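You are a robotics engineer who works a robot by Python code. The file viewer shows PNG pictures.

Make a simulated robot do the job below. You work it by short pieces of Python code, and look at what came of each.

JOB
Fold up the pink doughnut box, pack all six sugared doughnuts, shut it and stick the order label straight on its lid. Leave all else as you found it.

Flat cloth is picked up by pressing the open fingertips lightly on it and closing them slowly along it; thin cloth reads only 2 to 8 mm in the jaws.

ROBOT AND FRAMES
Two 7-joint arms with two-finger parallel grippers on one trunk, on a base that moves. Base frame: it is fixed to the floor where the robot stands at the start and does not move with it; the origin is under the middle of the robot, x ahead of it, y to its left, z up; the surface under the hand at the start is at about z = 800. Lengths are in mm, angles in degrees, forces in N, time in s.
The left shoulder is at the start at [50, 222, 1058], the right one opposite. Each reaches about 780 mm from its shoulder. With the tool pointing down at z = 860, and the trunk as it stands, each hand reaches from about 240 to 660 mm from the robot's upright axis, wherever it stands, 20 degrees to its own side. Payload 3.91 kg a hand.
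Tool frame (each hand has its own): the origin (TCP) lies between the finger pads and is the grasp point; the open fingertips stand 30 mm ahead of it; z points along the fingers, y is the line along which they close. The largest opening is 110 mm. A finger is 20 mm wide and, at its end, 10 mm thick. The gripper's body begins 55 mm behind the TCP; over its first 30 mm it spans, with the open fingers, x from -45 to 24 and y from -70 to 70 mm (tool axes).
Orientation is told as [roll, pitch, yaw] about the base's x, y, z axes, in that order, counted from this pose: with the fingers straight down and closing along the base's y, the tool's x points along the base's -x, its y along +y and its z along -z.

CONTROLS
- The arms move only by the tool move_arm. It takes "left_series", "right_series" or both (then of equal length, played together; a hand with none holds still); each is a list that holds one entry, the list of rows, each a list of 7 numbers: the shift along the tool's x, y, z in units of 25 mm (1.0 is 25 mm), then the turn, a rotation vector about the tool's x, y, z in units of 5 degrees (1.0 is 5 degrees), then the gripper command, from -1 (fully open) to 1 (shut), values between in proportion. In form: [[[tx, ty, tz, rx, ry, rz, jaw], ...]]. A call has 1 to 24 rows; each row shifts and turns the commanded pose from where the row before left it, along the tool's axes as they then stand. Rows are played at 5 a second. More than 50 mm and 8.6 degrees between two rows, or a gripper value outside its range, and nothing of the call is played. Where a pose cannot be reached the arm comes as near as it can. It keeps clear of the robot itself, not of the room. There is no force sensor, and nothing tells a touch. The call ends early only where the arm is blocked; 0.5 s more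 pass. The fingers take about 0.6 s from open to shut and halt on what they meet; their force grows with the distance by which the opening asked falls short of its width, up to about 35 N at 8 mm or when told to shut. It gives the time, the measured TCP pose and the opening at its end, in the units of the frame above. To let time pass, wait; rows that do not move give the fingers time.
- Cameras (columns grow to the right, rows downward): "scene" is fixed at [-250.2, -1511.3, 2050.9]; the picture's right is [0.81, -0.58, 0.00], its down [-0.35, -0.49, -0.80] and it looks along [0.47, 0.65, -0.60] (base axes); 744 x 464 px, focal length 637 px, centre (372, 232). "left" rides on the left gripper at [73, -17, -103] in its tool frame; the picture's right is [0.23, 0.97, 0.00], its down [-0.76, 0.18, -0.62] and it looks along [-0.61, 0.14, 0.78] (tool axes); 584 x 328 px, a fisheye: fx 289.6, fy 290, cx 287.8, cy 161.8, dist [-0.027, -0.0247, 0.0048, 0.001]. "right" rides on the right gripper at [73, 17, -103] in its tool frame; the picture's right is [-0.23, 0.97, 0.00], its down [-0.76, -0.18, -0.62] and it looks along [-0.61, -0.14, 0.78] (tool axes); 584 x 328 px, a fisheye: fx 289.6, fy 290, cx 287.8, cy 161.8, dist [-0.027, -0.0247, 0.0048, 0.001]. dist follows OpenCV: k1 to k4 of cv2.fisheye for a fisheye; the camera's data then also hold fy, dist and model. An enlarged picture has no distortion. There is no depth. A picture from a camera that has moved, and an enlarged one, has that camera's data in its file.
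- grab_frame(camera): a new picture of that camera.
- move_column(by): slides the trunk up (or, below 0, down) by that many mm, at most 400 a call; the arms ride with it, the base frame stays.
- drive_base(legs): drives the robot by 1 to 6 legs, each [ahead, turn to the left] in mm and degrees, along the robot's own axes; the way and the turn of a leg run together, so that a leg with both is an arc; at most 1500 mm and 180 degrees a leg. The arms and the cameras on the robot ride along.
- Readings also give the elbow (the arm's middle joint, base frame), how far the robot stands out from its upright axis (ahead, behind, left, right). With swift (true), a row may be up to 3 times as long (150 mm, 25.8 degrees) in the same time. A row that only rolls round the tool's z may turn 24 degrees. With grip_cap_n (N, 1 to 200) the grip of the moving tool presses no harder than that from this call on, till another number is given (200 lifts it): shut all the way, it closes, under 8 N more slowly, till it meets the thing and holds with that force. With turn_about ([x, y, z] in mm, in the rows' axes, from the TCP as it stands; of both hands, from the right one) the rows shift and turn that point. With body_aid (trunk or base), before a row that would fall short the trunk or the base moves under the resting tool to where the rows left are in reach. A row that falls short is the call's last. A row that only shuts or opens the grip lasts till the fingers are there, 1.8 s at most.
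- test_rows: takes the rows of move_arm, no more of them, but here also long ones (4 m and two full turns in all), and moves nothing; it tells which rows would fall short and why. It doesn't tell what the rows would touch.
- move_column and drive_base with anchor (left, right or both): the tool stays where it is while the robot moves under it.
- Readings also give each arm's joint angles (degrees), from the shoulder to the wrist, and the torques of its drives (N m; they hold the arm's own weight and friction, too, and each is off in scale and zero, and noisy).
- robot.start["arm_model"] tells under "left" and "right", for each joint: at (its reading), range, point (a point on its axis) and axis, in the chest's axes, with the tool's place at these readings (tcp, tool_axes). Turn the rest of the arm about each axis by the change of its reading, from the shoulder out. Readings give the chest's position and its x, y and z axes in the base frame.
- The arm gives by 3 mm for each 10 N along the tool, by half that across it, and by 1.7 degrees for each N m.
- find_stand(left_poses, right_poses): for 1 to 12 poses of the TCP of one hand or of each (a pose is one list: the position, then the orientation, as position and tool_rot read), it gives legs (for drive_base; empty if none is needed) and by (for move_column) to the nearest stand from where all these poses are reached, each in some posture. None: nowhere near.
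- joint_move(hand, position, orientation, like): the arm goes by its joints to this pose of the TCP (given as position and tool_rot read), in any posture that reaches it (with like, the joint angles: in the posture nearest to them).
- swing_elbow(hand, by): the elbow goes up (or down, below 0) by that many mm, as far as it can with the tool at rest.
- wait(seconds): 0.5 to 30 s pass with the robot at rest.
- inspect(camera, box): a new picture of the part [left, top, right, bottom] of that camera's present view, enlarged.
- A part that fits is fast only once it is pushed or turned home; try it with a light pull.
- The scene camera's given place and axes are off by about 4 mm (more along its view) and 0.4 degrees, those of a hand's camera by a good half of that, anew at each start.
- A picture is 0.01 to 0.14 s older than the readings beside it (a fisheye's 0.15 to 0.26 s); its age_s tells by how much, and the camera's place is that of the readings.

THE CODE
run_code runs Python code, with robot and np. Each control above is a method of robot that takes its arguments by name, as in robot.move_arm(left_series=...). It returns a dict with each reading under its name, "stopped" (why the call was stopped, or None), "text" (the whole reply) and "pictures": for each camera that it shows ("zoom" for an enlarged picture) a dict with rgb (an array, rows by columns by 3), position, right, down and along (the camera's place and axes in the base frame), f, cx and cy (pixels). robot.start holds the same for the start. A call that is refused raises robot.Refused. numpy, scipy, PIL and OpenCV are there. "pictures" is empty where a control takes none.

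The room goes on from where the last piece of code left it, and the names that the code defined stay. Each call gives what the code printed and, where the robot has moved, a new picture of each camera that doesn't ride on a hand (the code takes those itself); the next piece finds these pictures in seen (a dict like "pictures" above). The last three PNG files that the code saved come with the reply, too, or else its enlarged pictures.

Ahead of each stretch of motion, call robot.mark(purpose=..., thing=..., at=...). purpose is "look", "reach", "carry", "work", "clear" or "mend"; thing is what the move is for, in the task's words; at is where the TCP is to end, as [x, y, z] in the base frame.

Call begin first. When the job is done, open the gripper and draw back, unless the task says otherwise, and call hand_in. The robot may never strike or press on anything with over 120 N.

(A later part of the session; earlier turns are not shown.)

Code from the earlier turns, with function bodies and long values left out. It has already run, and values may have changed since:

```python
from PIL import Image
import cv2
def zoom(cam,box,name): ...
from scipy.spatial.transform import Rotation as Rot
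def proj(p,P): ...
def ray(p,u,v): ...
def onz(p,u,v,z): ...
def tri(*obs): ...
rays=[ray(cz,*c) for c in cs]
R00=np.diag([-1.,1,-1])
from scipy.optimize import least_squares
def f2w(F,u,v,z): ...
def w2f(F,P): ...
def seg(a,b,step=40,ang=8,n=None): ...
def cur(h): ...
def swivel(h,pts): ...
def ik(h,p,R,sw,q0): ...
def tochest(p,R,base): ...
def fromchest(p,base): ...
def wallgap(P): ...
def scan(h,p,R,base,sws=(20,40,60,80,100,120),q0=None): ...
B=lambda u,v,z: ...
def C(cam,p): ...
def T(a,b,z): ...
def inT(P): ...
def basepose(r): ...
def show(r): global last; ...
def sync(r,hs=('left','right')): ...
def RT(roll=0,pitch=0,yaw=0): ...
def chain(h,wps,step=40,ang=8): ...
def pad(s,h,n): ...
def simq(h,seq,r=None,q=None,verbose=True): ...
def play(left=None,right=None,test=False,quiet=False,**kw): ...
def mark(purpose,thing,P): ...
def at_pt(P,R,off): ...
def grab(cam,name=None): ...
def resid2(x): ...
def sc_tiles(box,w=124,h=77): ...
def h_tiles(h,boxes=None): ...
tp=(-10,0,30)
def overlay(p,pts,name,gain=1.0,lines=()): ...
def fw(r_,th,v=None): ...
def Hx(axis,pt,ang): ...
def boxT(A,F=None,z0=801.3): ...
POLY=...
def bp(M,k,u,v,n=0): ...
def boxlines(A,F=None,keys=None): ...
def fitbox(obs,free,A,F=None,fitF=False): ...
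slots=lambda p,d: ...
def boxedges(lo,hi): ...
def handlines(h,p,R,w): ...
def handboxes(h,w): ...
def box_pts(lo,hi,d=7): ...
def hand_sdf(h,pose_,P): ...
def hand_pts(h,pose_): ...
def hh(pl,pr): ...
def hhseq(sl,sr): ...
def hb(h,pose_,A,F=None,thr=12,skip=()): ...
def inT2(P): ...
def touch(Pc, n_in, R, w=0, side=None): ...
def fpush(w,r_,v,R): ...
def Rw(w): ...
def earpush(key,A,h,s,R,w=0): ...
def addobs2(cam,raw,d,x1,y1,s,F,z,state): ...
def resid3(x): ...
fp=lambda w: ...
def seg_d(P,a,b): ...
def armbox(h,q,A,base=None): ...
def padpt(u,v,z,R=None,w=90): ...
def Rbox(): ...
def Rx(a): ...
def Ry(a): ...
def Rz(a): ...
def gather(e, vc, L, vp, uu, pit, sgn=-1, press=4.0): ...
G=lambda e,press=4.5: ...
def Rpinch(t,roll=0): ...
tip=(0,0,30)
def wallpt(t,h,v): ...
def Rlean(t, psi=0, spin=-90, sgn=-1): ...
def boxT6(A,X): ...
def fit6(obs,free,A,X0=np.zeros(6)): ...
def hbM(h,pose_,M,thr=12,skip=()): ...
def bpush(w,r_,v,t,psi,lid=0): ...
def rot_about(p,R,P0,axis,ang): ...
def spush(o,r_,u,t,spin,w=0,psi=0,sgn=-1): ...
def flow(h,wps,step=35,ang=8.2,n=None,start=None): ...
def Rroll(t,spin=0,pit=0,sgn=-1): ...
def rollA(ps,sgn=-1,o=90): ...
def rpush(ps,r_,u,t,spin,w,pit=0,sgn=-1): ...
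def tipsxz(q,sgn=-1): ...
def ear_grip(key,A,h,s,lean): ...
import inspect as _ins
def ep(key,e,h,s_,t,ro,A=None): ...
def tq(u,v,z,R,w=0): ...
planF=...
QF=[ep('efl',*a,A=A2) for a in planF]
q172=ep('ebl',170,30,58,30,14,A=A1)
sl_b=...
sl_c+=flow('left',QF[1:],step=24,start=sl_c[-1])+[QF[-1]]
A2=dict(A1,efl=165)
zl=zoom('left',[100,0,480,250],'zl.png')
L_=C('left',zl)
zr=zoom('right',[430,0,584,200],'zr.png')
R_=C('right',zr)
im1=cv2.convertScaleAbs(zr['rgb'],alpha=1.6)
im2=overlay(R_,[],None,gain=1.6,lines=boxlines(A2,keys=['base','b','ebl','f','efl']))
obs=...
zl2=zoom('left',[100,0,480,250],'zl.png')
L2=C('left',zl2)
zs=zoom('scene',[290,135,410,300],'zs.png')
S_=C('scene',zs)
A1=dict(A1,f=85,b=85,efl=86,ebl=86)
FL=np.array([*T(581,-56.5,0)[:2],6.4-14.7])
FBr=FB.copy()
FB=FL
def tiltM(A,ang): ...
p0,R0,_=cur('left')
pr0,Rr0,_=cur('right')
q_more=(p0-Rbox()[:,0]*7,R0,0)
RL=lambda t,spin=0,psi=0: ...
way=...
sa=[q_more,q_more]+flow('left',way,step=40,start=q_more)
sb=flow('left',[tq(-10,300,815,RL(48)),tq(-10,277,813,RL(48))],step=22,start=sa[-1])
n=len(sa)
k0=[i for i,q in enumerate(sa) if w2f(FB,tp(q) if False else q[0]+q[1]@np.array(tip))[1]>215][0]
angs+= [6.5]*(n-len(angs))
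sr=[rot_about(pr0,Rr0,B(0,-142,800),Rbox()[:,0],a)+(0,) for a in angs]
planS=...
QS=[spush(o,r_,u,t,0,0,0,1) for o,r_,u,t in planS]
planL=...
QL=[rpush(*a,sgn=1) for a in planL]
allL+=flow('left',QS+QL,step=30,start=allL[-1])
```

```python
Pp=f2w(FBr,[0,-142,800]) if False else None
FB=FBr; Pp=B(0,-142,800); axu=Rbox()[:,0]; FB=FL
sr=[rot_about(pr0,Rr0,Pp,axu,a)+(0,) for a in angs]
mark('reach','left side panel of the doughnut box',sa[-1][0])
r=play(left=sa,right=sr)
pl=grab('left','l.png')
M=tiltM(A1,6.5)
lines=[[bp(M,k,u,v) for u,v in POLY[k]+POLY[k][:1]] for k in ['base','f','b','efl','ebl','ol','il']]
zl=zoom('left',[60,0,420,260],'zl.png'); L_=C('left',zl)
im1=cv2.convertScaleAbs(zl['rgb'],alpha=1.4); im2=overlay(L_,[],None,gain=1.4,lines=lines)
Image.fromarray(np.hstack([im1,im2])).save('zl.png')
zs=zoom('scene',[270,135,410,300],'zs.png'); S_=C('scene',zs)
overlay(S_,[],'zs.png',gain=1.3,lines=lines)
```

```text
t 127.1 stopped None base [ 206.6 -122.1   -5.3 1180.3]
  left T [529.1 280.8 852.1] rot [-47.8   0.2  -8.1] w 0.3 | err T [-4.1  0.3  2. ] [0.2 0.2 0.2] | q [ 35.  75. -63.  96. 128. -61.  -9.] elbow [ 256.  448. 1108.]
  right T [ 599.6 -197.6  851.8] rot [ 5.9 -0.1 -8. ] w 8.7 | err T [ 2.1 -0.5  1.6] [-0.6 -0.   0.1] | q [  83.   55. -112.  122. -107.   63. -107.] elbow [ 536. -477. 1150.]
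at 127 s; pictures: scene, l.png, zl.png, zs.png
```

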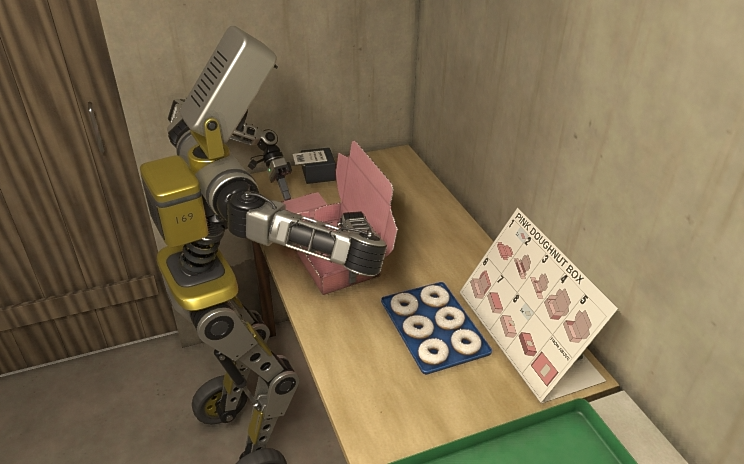

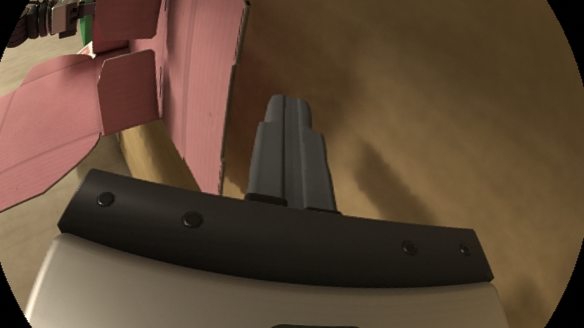

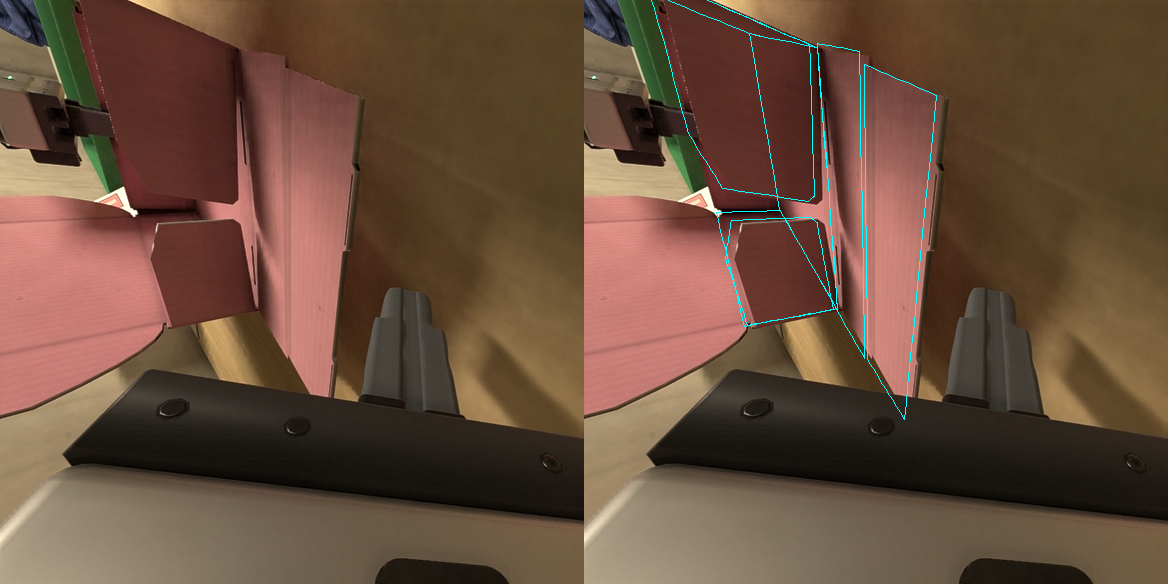

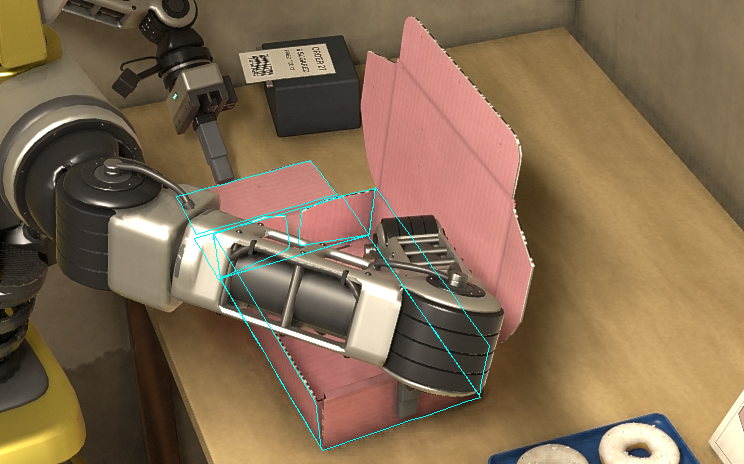

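```python
FB=np.array([*T(583,-54.5,0)[:2],6.6-14.7])
sb=[tq(-10,301,816,RL(48)),tq(-10,284,814,RL(48))]
planS=[(13,134,-10,48),(22,133,-10,48),(33,133,-10,48),(45,132,-10,47),(56,132,-10,45),(66,132,-10,41),(74,132,-10,37),(80,132,-10,34),(86,133,-10,31)]
QS=[spush(o,r_,u,t,0,0,0,1) for o,r_,u,t in planS]
sl=sb+QS
angs=[6.5,6.5,4.3,2,0]
sr=[rot_about(pr0,Rr0,Pp,axu,a)+(0,) for a in angs]
mark('work','left side wall of the doughnut box',sl[-1][0])
r=play(left=sl,right=sr)
pl=grab('left','l.png')
A2=dict(A1,ol=86,efl=88,ebl=88)
zl=zoom('left',[60,0,420,260],'zl.png'); L_=C('left',zl)
im1=cv2.convertScaleAbs(zl['rgb'],alpha=1.4); im2=overlay(L_,[],None,gain=1.4,lines=boxlines(A2,keys=['ol','il','sl','lid','dl']))
Image.fromarray(np.hstack([im1,im2])).save('zl.png')
zs=zoom('scene',[270,135,410,300],'zs.png'); S_=C('scene',zs)
im1=cv2.convertScaleAbs(zs['rgb'],alpha=1.3); im2=overlay(S_,[],None,gain=1.3,lines=boxlines(A2))
Image.fromarray(np.hstack([im1,im2])).save('zs.png')
zr=zoom('right',[470,20,584,170],'zr.png'); R_=C('right',zr)
im1=cv2.convertScaleAbs(zr['rgb'],alpha=1.6); im2=overlay(R_,[],None,gain=1.6,lines=boxlines(A2,keys=['base','b','ebl','f','efl','ol']))
Image.fromarray(np.hstack([im1,im2])).save('zr.png')
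```

```text
t 129.7 stopped None base [ 208.2 -122.2   -5.3 1180.4]
  left T [552.8 116.4 956.5] rot [-30.5  -0.1  -7.8] w 0.3 | err T [-0.4 -0.4  1. ] [ 0.5 -0.2  0.3] | q [ 59.  59. -67. 125.  91. -69.  57.] elbow [ 351.  429. 1098.]
  right T [ 596.9 -193.5  850.5] rot [ 0.4 -0.1 -8.3] w 8.7 | err T [ 0.1 -2.   0.5] [ 0.4 -0.2 -0.2] | q [  83.   50. -112.  121. -109.   69. -102.] elbow [ 551. -460. 1150.]
at 130 s; pictures: scene, zl.png, zs.png, zr.png
```

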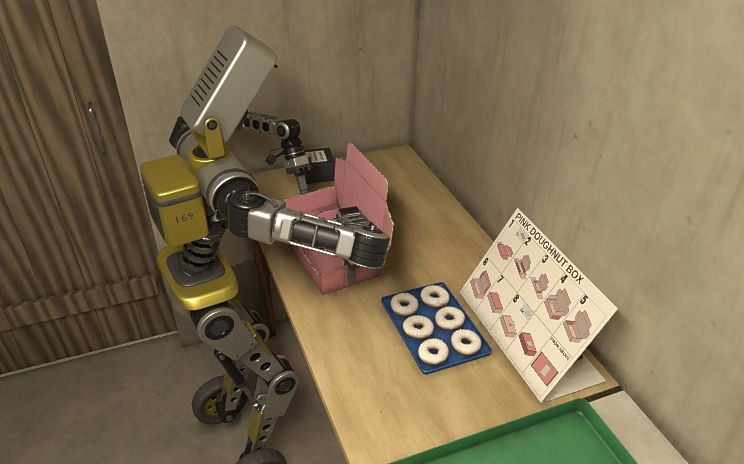

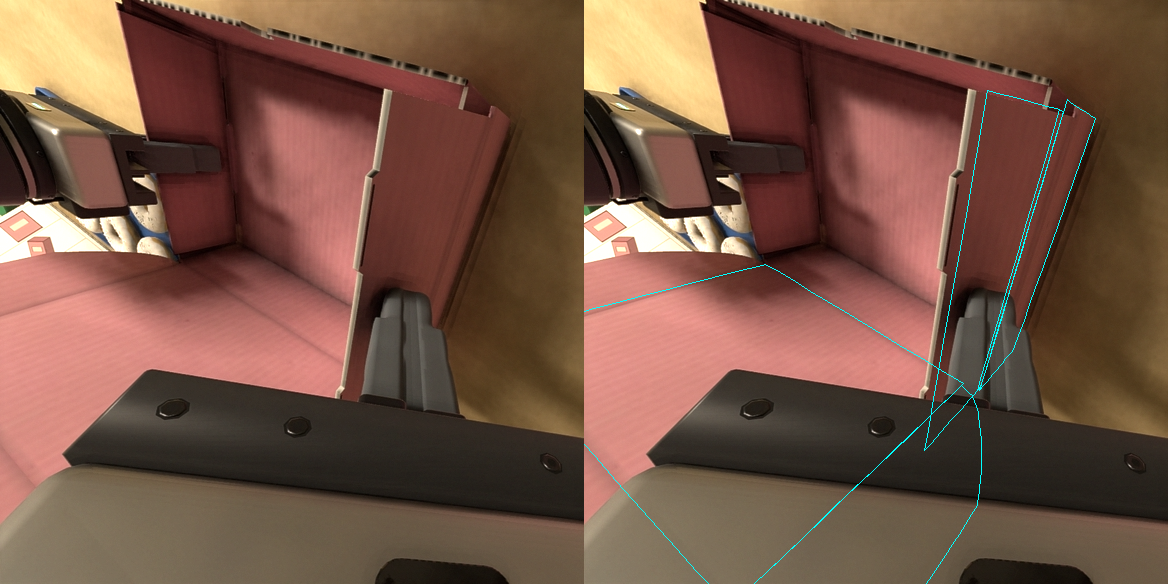

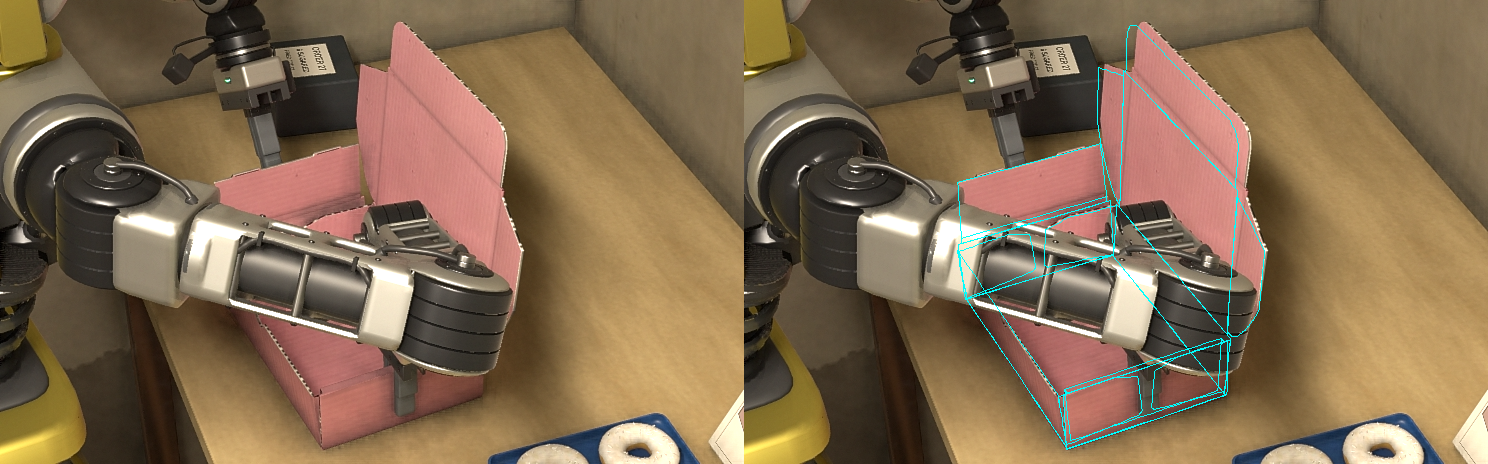

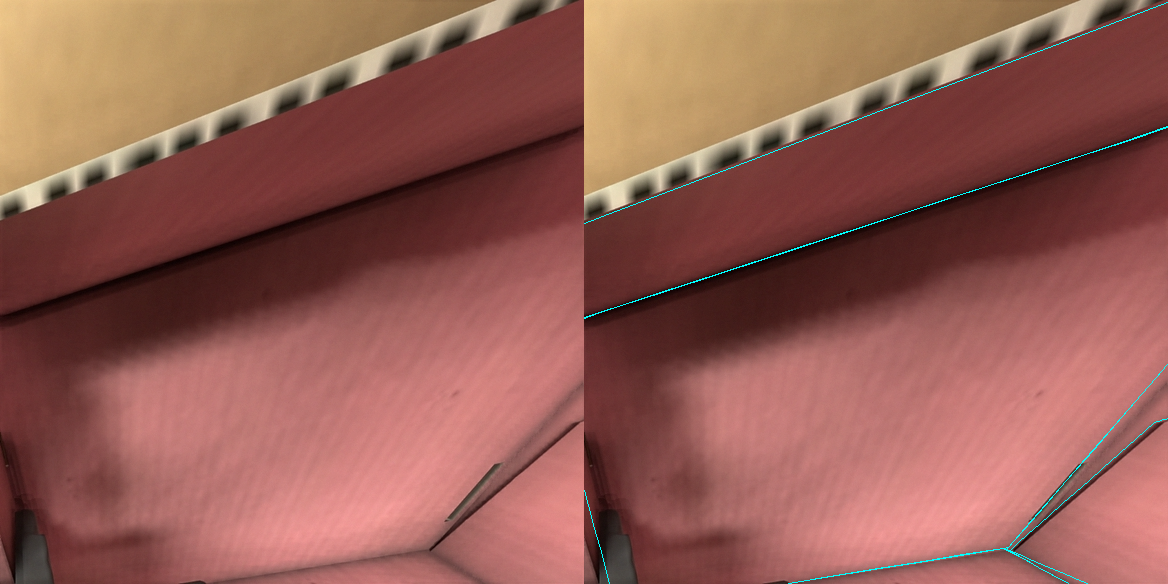

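```python
QL=[rpush(*a,sgn=1) for a in planL]
sl=[spush(90,133,-10,29,0,0,0,1)]+QL[:7]
mark('work','left inner wall of the doughnut box',sl[-1][0])
r=play(left=sl)
A2=dict(A1,efl=90,ebl=90,**rollA(84,1))
zl=zoom('left',[60,0,420,260],'zl.png'); L_=C('left',zl)
im1=cv2.convertScaleAbs(zl['rgb'],alpha=1.4); im2=overlay(L_,[],None,gain=1.4,lines=boxlines(A2,keys=['ol','il','sl','lid','dl','f']))
Image.fromarray(np.hstack([im1,im2])).save('zl.png')
zs=zoom('scene',[285,170,385,240],'zs.png'); S_=C('scene',zs)
im1=cv2.convertScaleAbs(zs['rgb'],alpha=1.3); im2=overlay(S_,[],None,gain=1.3,lines=boxlines(A2))
Image.fromarray(np.hstack([im1,im2])).save('zs.png')
zr=zoom('right',[440,0,584,220],'zr.png'); R_=C('right',zr)
im1=cv2.convertScaleAbs(zr['rgb'],alpha=1.6); im2=overlay(R_,[],None,gain=1.6,lines=boxlines(A2,keys=['base','b','ebl','f','efl','ol']))
Image.fromarray(np.hstack([im1,im2])).save('zr.png')
```

```text
t 132.1 stopped None base [ 206.6 -121.4   -5.3 1179.7]
  left T [568.1  72.5 903. ] rot [-18.2  -8.5  -5.3] w 70.8 | err T [-0.2  1.   1.4] [ 0.   0.1 -0. ] | q [ 60.  44. -78. 125.  63. -74.  77.] elbow [ 407.  385. 1070.]
  right T [ 597.2 -193.4  850.5] rot [ 0.1 -0.1 -8.4] w 8.7 | err T [ 0.4 -1.9  0.5] [ 0.1 -0.1 -0.3] | q [  84.   50. -112.  121. -108.   69. -102.] elbow [ 553. -457. 1147.]
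at 132 s; pictures: scene, zl.png, zs.png, zr.png
```

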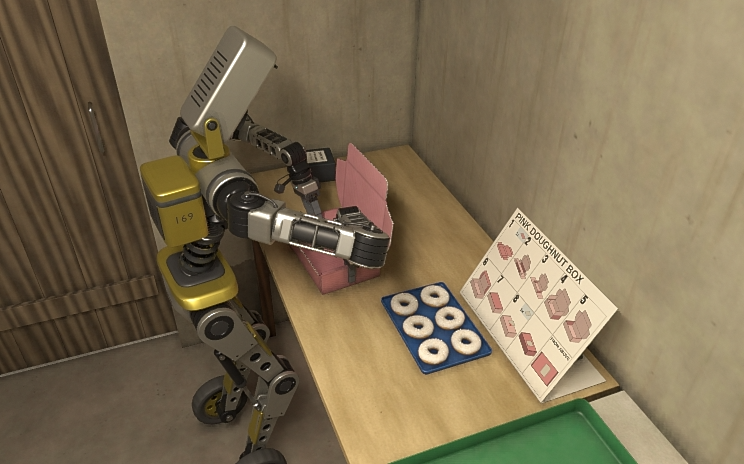

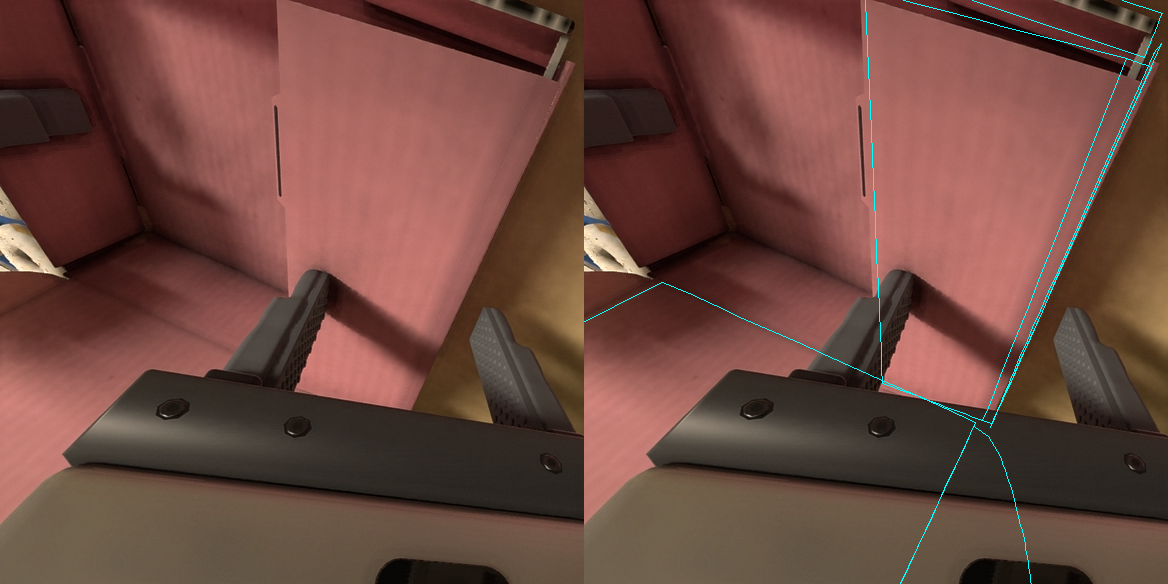

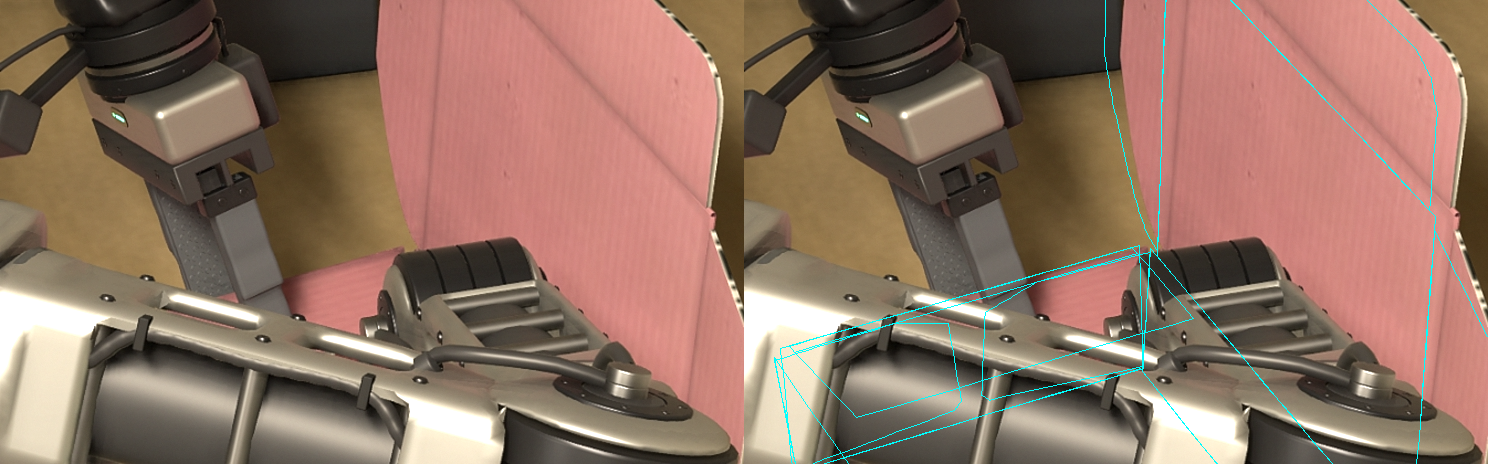

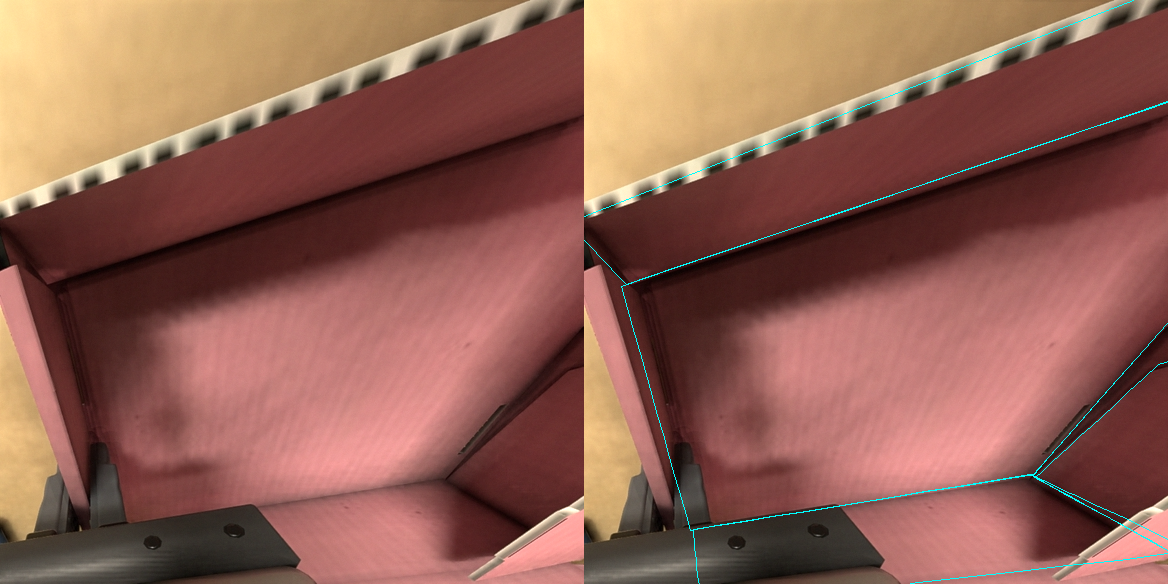

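```python
zr=zoom('right',[545,60,584,130],'zr.png'); R_=C('right',zr)
im1=cv2.convertScaleAbs(zr['rgb'],alpha=2.2); im2=overlay(R_,[],None,gain=2.2,lines=boxlines(A2,keys=['base','b','ebl','f','efl','ol']))
Image.fromarray(np.hstack([im1,im2])).save('zr.png')
zr=zoom('right',[500,0,584,110],'zr2.png'); R_=C('right',zr)
im1=cv2.convertScaleAbs(zr['rgb'],alpha=2.2); im2=overlay(R_,[],None,gain=2.2,lines=boxlines(A2,keys=['base','b','ebl','f','efl','ol']))
Image.fromarray(np.hstack([im1,im2])).save('zr2.png')
zl=zoom('left',[300,0,480,90],'zl.png'); L_=C('left',zl)
im1=cv2.convertScaleAbs(zl['rgb'],alpha=1.6); im2=overlay(L_,[],None,gain=1.6,lines=boxlines(A2,keys=['ol','il','efl','f']))
Image.fromarray(np.hstack([im1,im2])).save('zl.png')
```

```text
at 132 s; pictures: zr.png, zr2.png, zl.png
```

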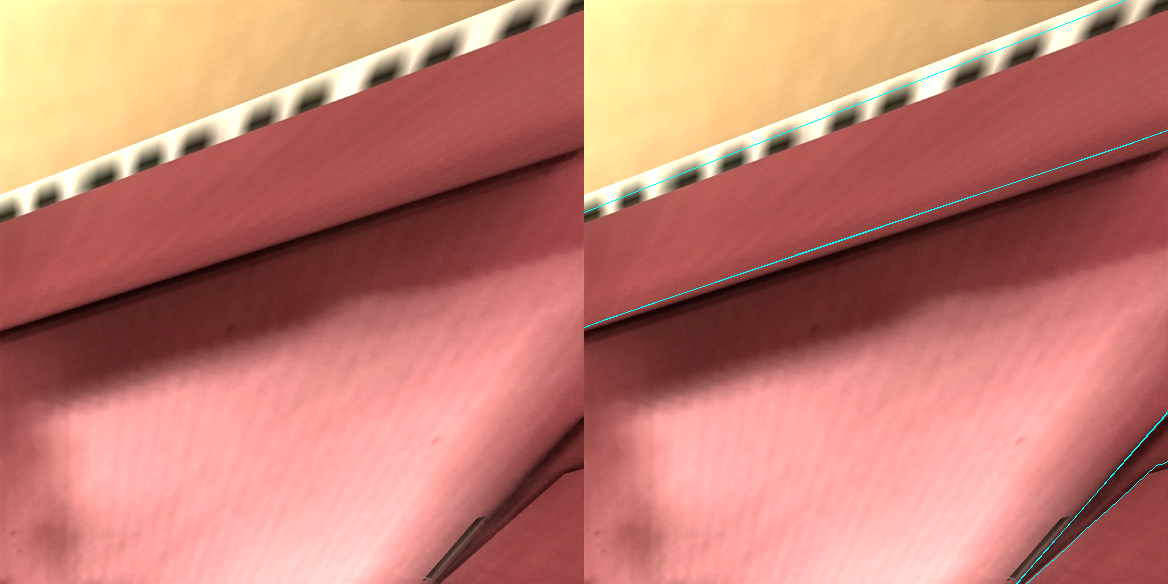

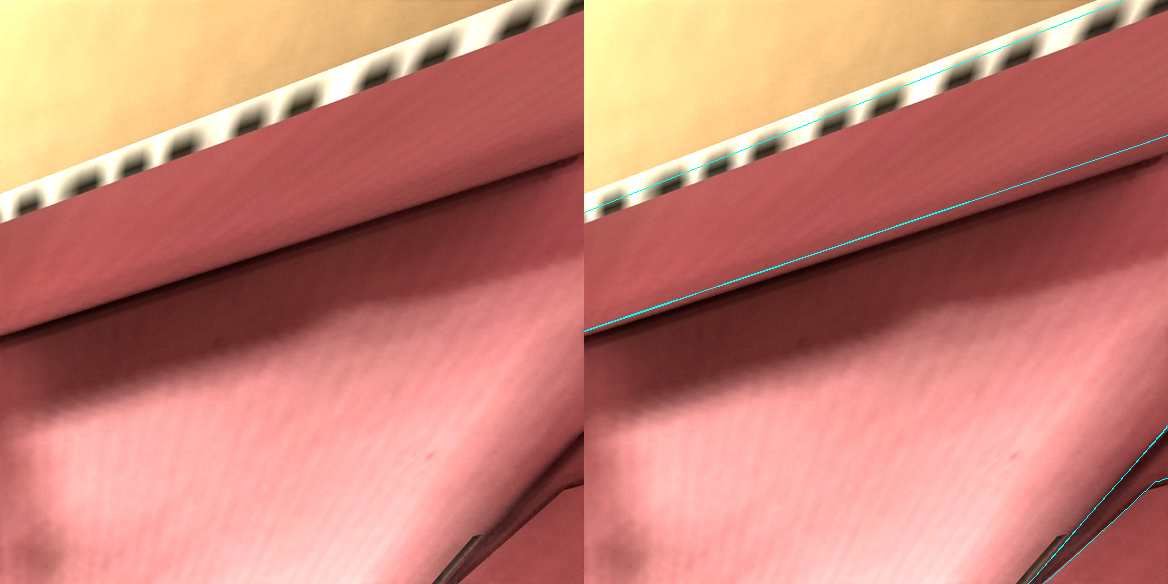

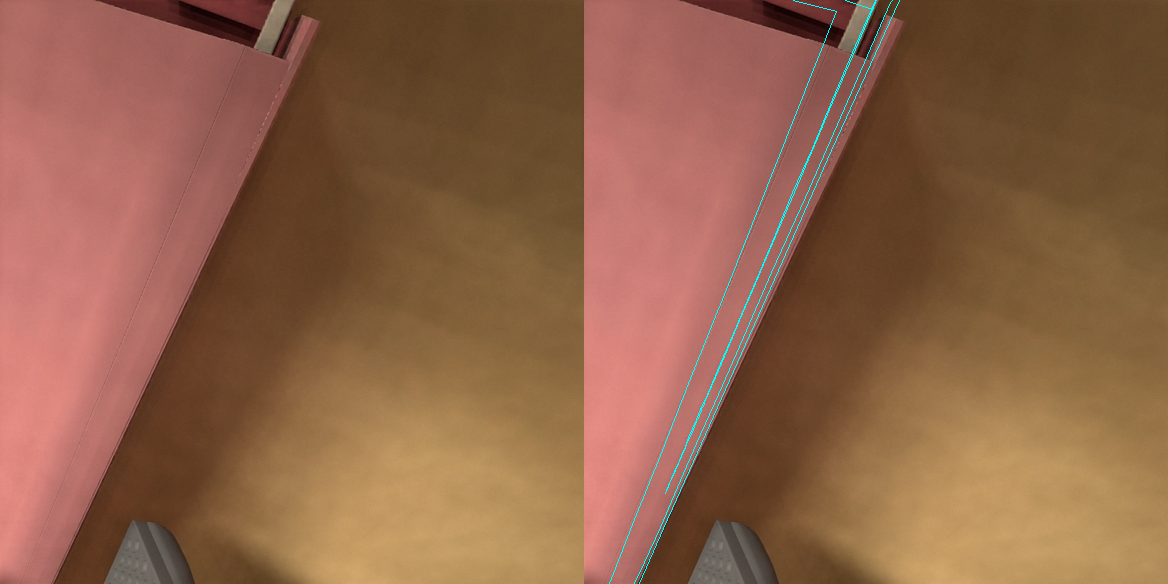

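```python
FB=np.array([*T(584.5,-54.5,0)[:2],6.2-14.7])
QL=[rpush(*a,sgn=1) for a in planL]
sl=QL[7:]
mark('work','left inner wall of the doughnut box',sl[-1][0])
r=play(left=sl)
A2=dict(A1,efl=90,ebl=90,f=88,b=87,**rollA(163,1))
zl=zoom('left',[130,0,430,230],'zl.png'); L_=C('left',zl)
im1=cv2.convertScaleAbs(zl['rgb'],alpha=1.6); im2=overlay(L_,[],None,gain=1.6,lines=boxlines(A2,keys=['ol','il','sl','base','f']))
Image.fromarray(np.hstack([im1,im2])).save('zl.png')
zr=zoom('right',[440,0,584,220],'zr.png'); R_=C('right',zr)
im1=cv2.convertScaleAbs(zr['rgb'],alpha=1.6); im2=overlay(R_,[],None,gain=1.6,lines=boxlines(A2,keys=['base','b','f','il']))
Image.fromarray(np.hstack([im1,im2])).save('zr.png')
```

```text
t 133.7 stopped None base [ 206.5 -121.6   -5.3 1179.7]
  left T [566.9  72.6 851.3] rot [ 0.2 -0.1 -8.5] w 27.6 | err T [-0.6 -1.   1.7] [ 0.2 -0.1  0. ] | q [ 62.  31. -86. 112.  64. -89.  76.] elbow [ 455.  335. 1057.]
  right T [ 596.9 -193.4  850.5] rot [ 0.1 -0.1 -8.4] w 8.7 | err T [ 0.1 -1.9  0.5] [ 0.1 -0.1 -0.3] | q [  84.   50. -112.  121. -108.   69. -102.] elbow [ 555. -455. 1148.]
at 134 s; pictures: scene, zl.png, zr.png
```

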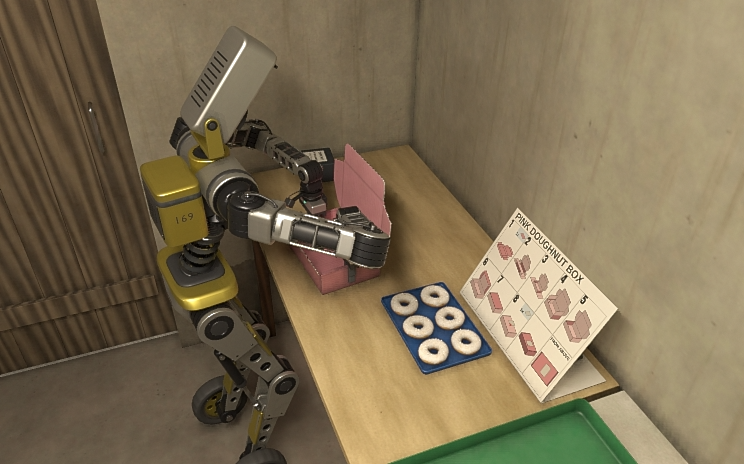

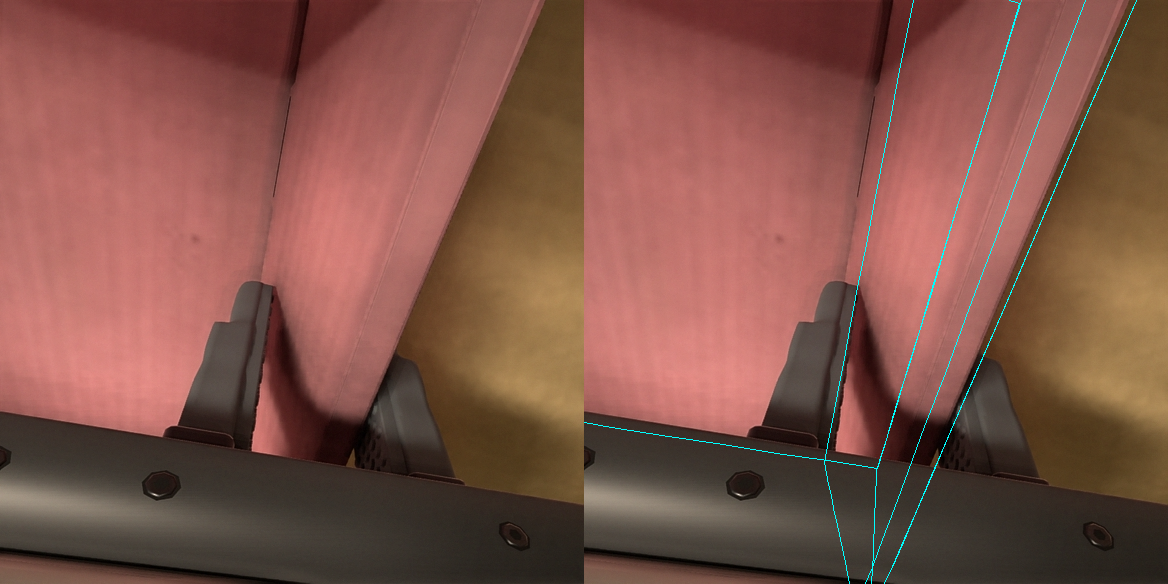

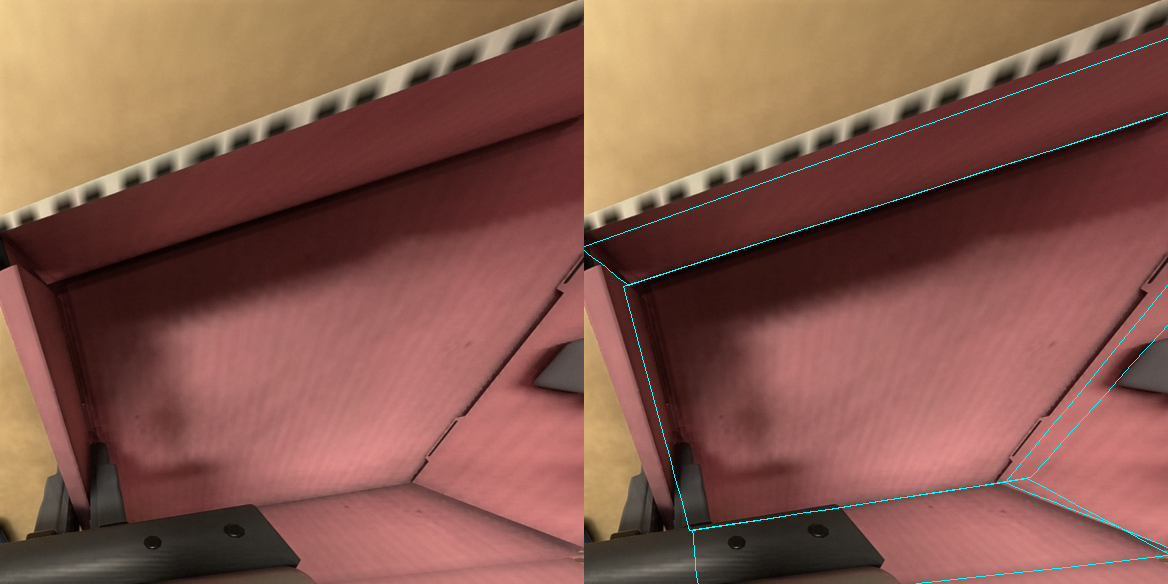

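```python
Rv=Rroll(0,0,0); vc=136.0
s=[(B(-3,141.5-w/2,849),Rv,w) for w in (20,13)]+[(B(-3,vc,849),Rv,4),(B(-3,vc,849),Rv,0),(B(-3,vc,849),Rv,0),(B(-3,vc,843.5),Rv,0),(B(-3,vc,843.5),Rv,0)]
mark('work','left inner wall of the doughnut box (tabs into slots)',s[-1][0])
r=play(left=s)
z1=zoom('left',[250,0,350,110],'z1.png'); a=cv2.convertScaleAbs(z1['rgb'],alpha=1.8)
zr=zoom('right',[440,0,584,220],'zr.png'); a2=cv2.convertScaleAbs(zr['rgb'],alpha=1.6)
r=play(left=[(B(-3,vc,850),Rv,0),(B(-3,vc-1,850),Rv,21),(B(-3,vc-1,850),Rv,21)])
z1=zoom('left',[250,0,350,110],'z1.png'); b=cv2.convertScaleAbs(z1['rgb'],alpha=1.8)
zr=zoom('right',[440,0,584,220],'zr.png'); b2=cv2.convertScaleAbs(zr['rgb'],alpha=1.6)
Image.fromarray(np.hstack([a,b])).save('z1.png'); Image.fromarray(np.hstack([a2,b2])).save('zr.png')
pl=grab('left','l.png')
```

```text
t 135.2 stopped None base [ 206.2 -122.8   -5.2 1179.2]
  left T [565.3  79.5 852.8] rot [ 0.3 -0.3 -8.6] w 8.9 | err T [-1.5 -0.9  9.3] [ 0.3 -0.3 -0.1] | q [ 62.  33. -86. 112.  64. -89.  75.] elbow [ 449.  344. 1058.]
  right T [ 596.9 -193.9  850.5] rot [ 0.1 -0.1 -8.5] w 8.7 | err T [ 0.1 -2.4  0.5] [ 0.1 -0.1 -0.4] | q [  84.   50. -112.  121. -108.   69. -102.] elbow [ 555. -459. 1148.]
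t 136.0 stopped None base [ 206.9 -122.2   -5.3 1178.4]
  left T [566.8  78.9 849.1] rot [ 0.3 -0.4 -8.5] w 20.6 | err T [-0.1 -0.5 -0.9] [ 0.2 -0.4  0. ] | q [ 61.  33. -86. 112.  63. -89.  76.] elbow [ 449.  341. 1056.]
  right T [ 596.9 -193.7  850.5] rot [ 0.1 -0.1 -8.4] w 8.7 | err T [ 0.1 -2.2  0.5] [ 0.1 -0.1 -0.3] | q [  84.   50. -112.  121. -109.   69. -102.] elbow [ 555. -459. 1148.]
at 136 s; pictures: scene, z1.png, zr.png, l.png
```

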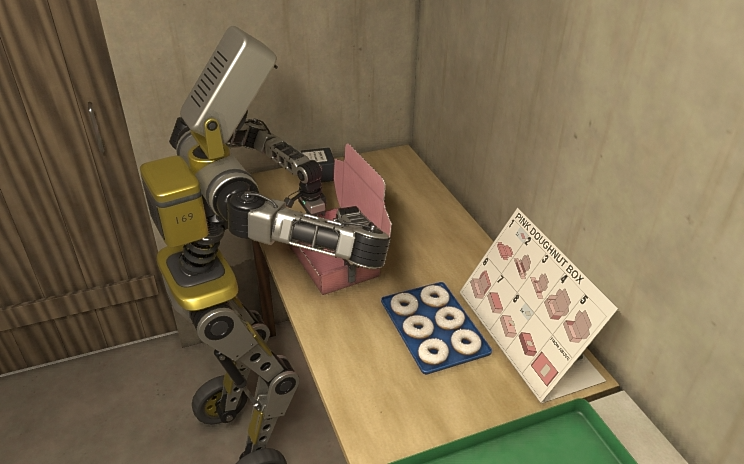

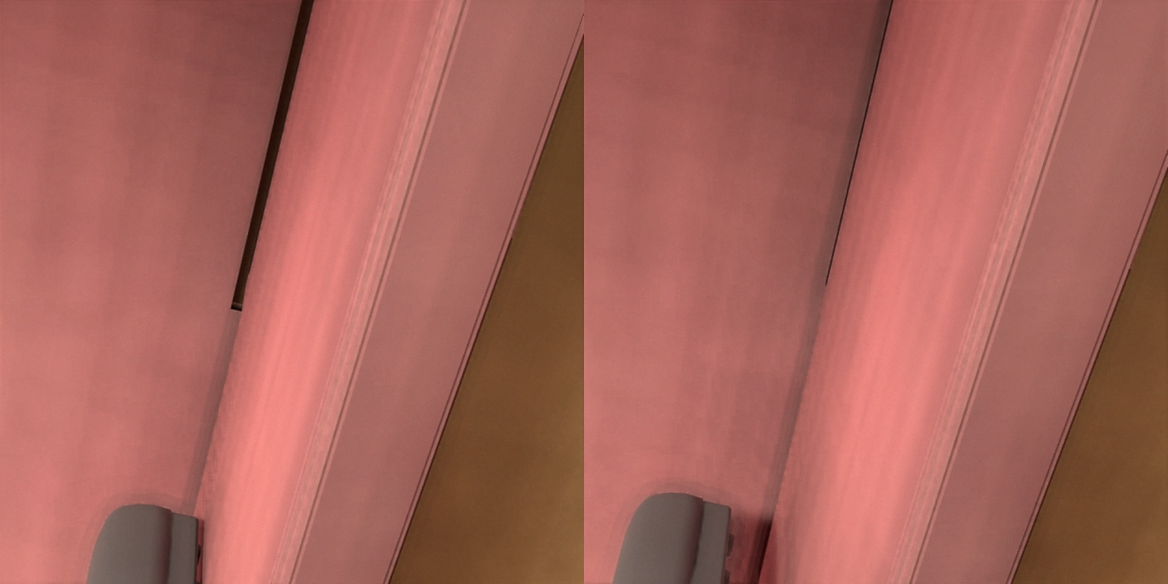

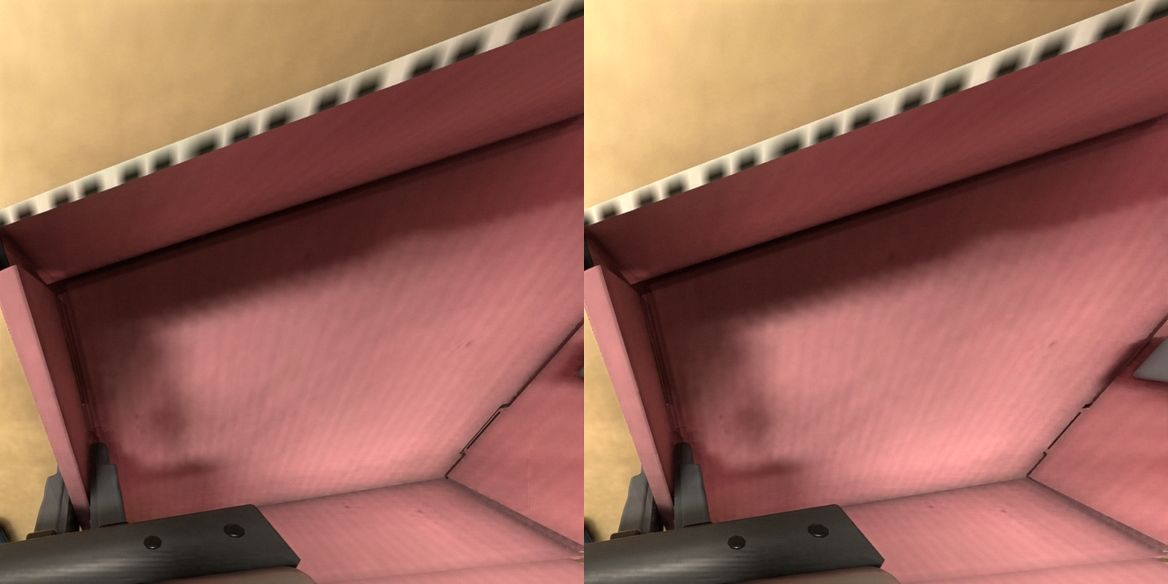

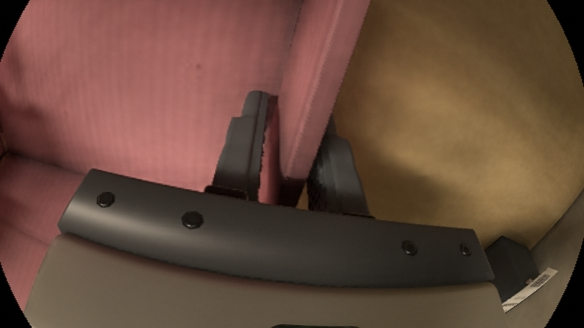

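```python
zr=zoom('right',[535,95,584,150],'zr.png'); print(zr['f'])
q=proj(C('right',zr),np.array([B(48,134,803),B(-48,134,803)])); print(q)
c=q[0].astype(int); a=cv2.convertScaleAbs(zr['rgb'],alpha=1.8)[max(c[1]-90,0):c[1]+90,max(c[0]-90,0):c[0]+90]; Image.fromarray(a).resize((a.shape[1]*4,a.shape[0]*4),Image.BICUBIC).save('zr.png')
zl=zoom('left',[0,40,60,170],'zl.png'); Image.fromarray(cv2.convertScaleAbs(zl['rgb'],alpha=2.2)).save('zl.png')
print(proj(C('left',zl),np.array([B(48,-134,803),B(-48,-134,803)])))
```

```text
754.2
[[ 369.96  271.06]
 [ 954.85 -390.44]]
[[  86.31  501.97]
 [-156.74  248.43]]
at 136 s; pictures: zr.png, zl.png
```

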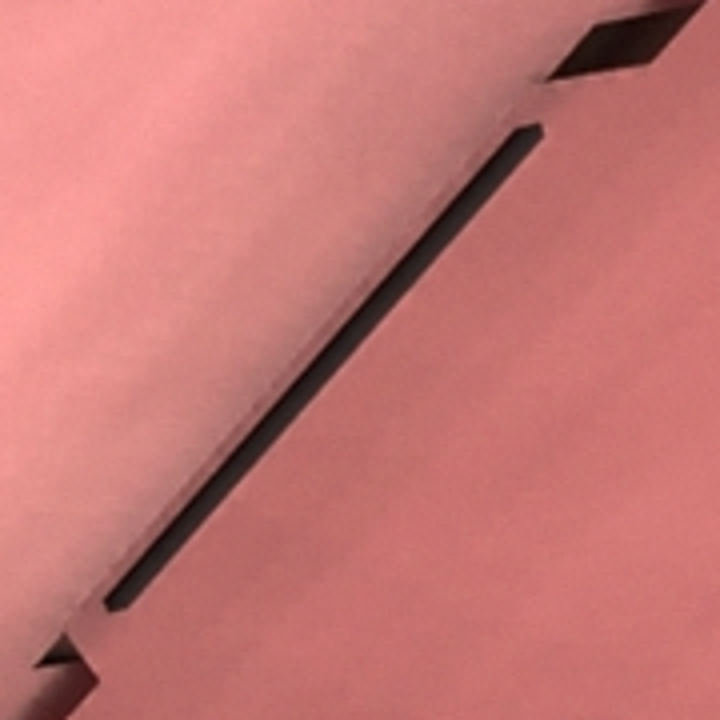

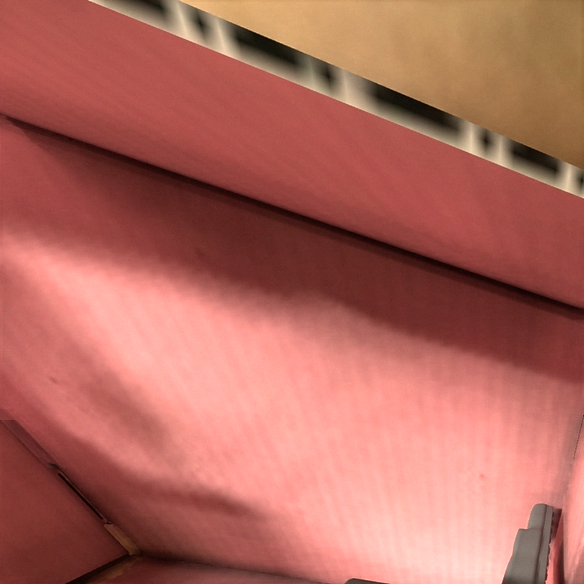

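```python
A1=dict(A1,f=88,b=87,efl=90,ebl=90,**rollA(180,1))
zs=zoom('scene',[375,272,500,380],'zs.png'); Sd=C('scene',zs)
zr=zoom('right',[0,170,190,310],'zr.png'); Rd=C('right',zr)
```

```text
at 136 s; pictures: zs.png, zr.png
```

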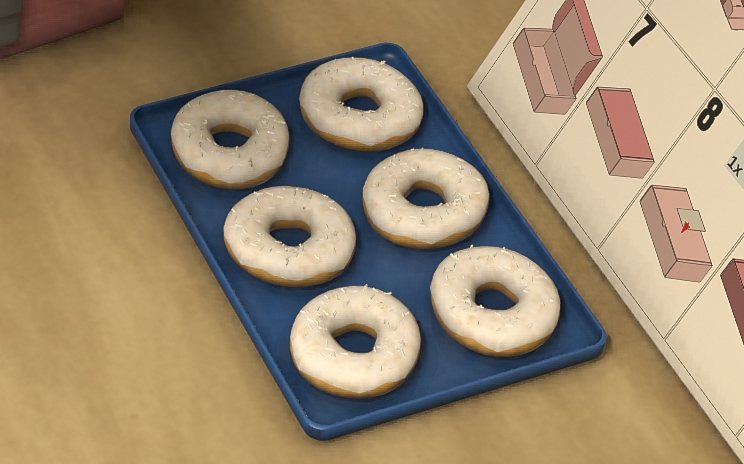

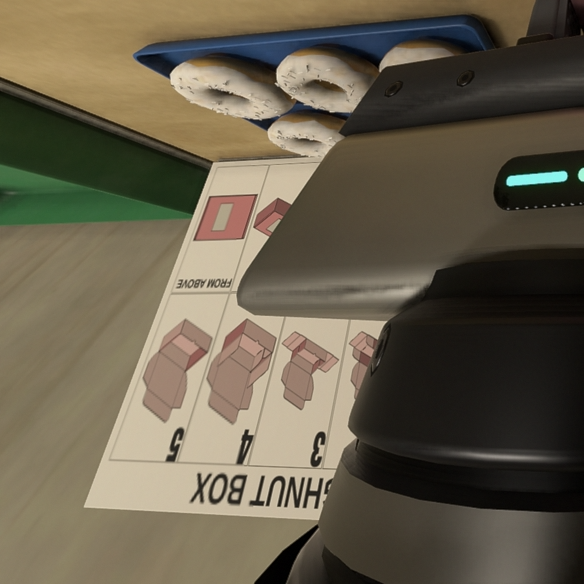

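```python
def tor_pts(x,y,Ro,Ri,H,z0=802.5,n=90,m=24):
    R=(Ro+Ri)/2; r=(Ro-Ri)/2; th=np.linspace(0,2*np.pi,n,endpoint=False)[:,None]; ph=np.linspace(0,2*np.pi,m,endpoint=False)[None]
    return np.stack([x+(R+r*np.cos(ph))*np.cos(th),y+(R+r*np.cos(ph))*np.sin(th),z0+H/2+H/2*np.sin(ph)+0*th],-1)
def ray_tor(p,px,x,y,Ro,Ri,H,z0=802.5):
    # signed distance-like value of each pixel's ray to the ring (0 on the outline)
    D=np.array([ray(p,q) for q in px]) if False else rays(p,px)
    zz=np.linspace(z0,z0+H,41); t=(zz[None]-p['position'][2])/D[:,2:3]
    X=p['position'][0]+t*D[:,0:1]-x; Y=p['position'][1]+t*D[:,1:2]-y; R=(Ro+Ri)/2; r=(Ro-Ri)/2
    f=np.sqrt((np.hypot(X,Y)-R)**2+((zz[None]-z0-H/2)*r/(H/2))**2)-r
    return f.min(1)
def rays(p,px):
    px=np.array(px,float); d=p['along'][None]+((px[:,0]-p['cx'])/p['f'])[:,None]*p['right'][None]+((px[:,1]-p['cy'])/p['f'])[:,None]*p['down'][None]
    return d/np.linalg.norm(d,axis=1,keepdims=True)
im=Sd['rgb'].astype(int); mask=((im[...,0]-im[...,2])>0).astype(np.uint8)
mask=cv2.morphologyEx(mask,cv2.MORPH_OPEN,np.ones((5,5),np.uint8))
cs,hier=cv2.findContours(mask,cv2.RETR_CCOMP,cv2.CHAIN_APPROX_NONE)
DON=[]; vis=Sd['rgb'].copy()
for i,c in enumerate(cs):
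    a=cv2.contourArea(c)
    if 6000<a<16000 and hier[0][i][3]<0:
        kids=[cs[j] for j in range(len(cs)) if hier[0][j][3]==i and cv2.contourArea(cs[j])>150]
        px=np.vstack([c[::3,0]]+[k[::2,0] for k in kids])+0.5
        c0=onz(Sd,c[:,0].mean(0),818)
        s=least_squares(lambda v:ray_tor(Sd,px,*v),[c0[0],c0[1],41,11,30],loss='soft_l1',f_scale=0.5)
        DON.append(s.x); print(np.round(inT(np.r_[s.x[:2],0])[:2],1),s.x[2:].round(1),np.abs(s.fun).mean().round(2),len(kids))
        cv2.drawContours(vis,[c]+kids,-1,(255,0,0),1)
Image.fromarray(vis).save('zs.png')
```

```text
Traceback (most recent call last):
  File "code119", line 24, in <module>
    c0=onz(Sd,c[:,0].mean(0),818)
TypeError: onz() missing 1 required positional argument: 'z'
at 136 s; pictures: none, as the robot has not moved
```

```python
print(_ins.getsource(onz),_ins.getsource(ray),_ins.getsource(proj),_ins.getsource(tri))
DON=[]; vis=Sd['rgb'].copy()
for i,c in enumerate(cs):
    a=cv2.contourArea(c)
    if 6000<a<16000 and hier[0][i][3]<0:
        kids=[cs[j] for j in range(len(cs)) if hier[0][j][3]==i and cv2.contourArea(cs[j])>150]
        px=np.vstack([c[::3,0]]+[k[::2,0] for k in kids])+0.5
        c0=onz(Sd,*c[:,0].mean(0),818)
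        s=least_squares(lambda v:ray_tor(Sd,px,*v),[c0[0],c0[1],41,11,30],loss='soft_l1',f_scale=0.5)
        DON.append(s.x); print(np.round(inT(np.r_[s.x[:2],0])[:2],1),s.x[2:].round(1),np.abs(s.fun).mean().round(2),len(kids))
        cv2.drawContours(vis,[c]+kids,-1,(255,0,0),1)
Image.fromarray(vis).save('zs.png')
```

```text
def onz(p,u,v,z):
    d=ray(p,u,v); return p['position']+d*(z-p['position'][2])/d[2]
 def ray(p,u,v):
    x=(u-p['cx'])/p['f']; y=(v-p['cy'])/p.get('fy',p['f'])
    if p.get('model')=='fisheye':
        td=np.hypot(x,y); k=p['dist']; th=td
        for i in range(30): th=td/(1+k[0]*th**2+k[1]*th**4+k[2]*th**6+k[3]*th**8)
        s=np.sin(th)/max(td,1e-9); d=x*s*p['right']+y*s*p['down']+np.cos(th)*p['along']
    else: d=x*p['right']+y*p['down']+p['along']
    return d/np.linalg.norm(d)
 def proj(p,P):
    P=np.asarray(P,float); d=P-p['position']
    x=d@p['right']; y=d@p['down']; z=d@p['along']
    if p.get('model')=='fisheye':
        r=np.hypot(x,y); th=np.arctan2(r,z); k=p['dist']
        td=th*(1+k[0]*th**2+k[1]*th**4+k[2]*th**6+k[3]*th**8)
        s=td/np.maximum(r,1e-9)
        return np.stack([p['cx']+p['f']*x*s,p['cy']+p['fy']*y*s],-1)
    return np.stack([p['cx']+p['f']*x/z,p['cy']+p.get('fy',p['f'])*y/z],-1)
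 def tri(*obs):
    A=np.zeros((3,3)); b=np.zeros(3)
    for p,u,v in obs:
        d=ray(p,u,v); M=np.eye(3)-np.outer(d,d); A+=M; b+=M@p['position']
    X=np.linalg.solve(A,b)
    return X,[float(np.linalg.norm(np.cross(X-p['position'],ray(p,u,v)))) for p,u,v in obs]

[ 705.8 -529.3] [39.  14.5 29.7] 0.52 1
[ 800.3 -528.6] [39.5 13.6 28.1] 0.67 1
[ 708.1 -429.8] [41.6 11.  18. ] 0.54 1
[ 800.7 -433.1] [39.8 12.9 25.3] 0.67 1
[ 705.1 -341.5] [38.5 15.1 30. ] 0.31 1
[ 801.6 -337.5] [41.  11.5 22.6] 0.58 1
at 136 s; pictures: zs.png
```

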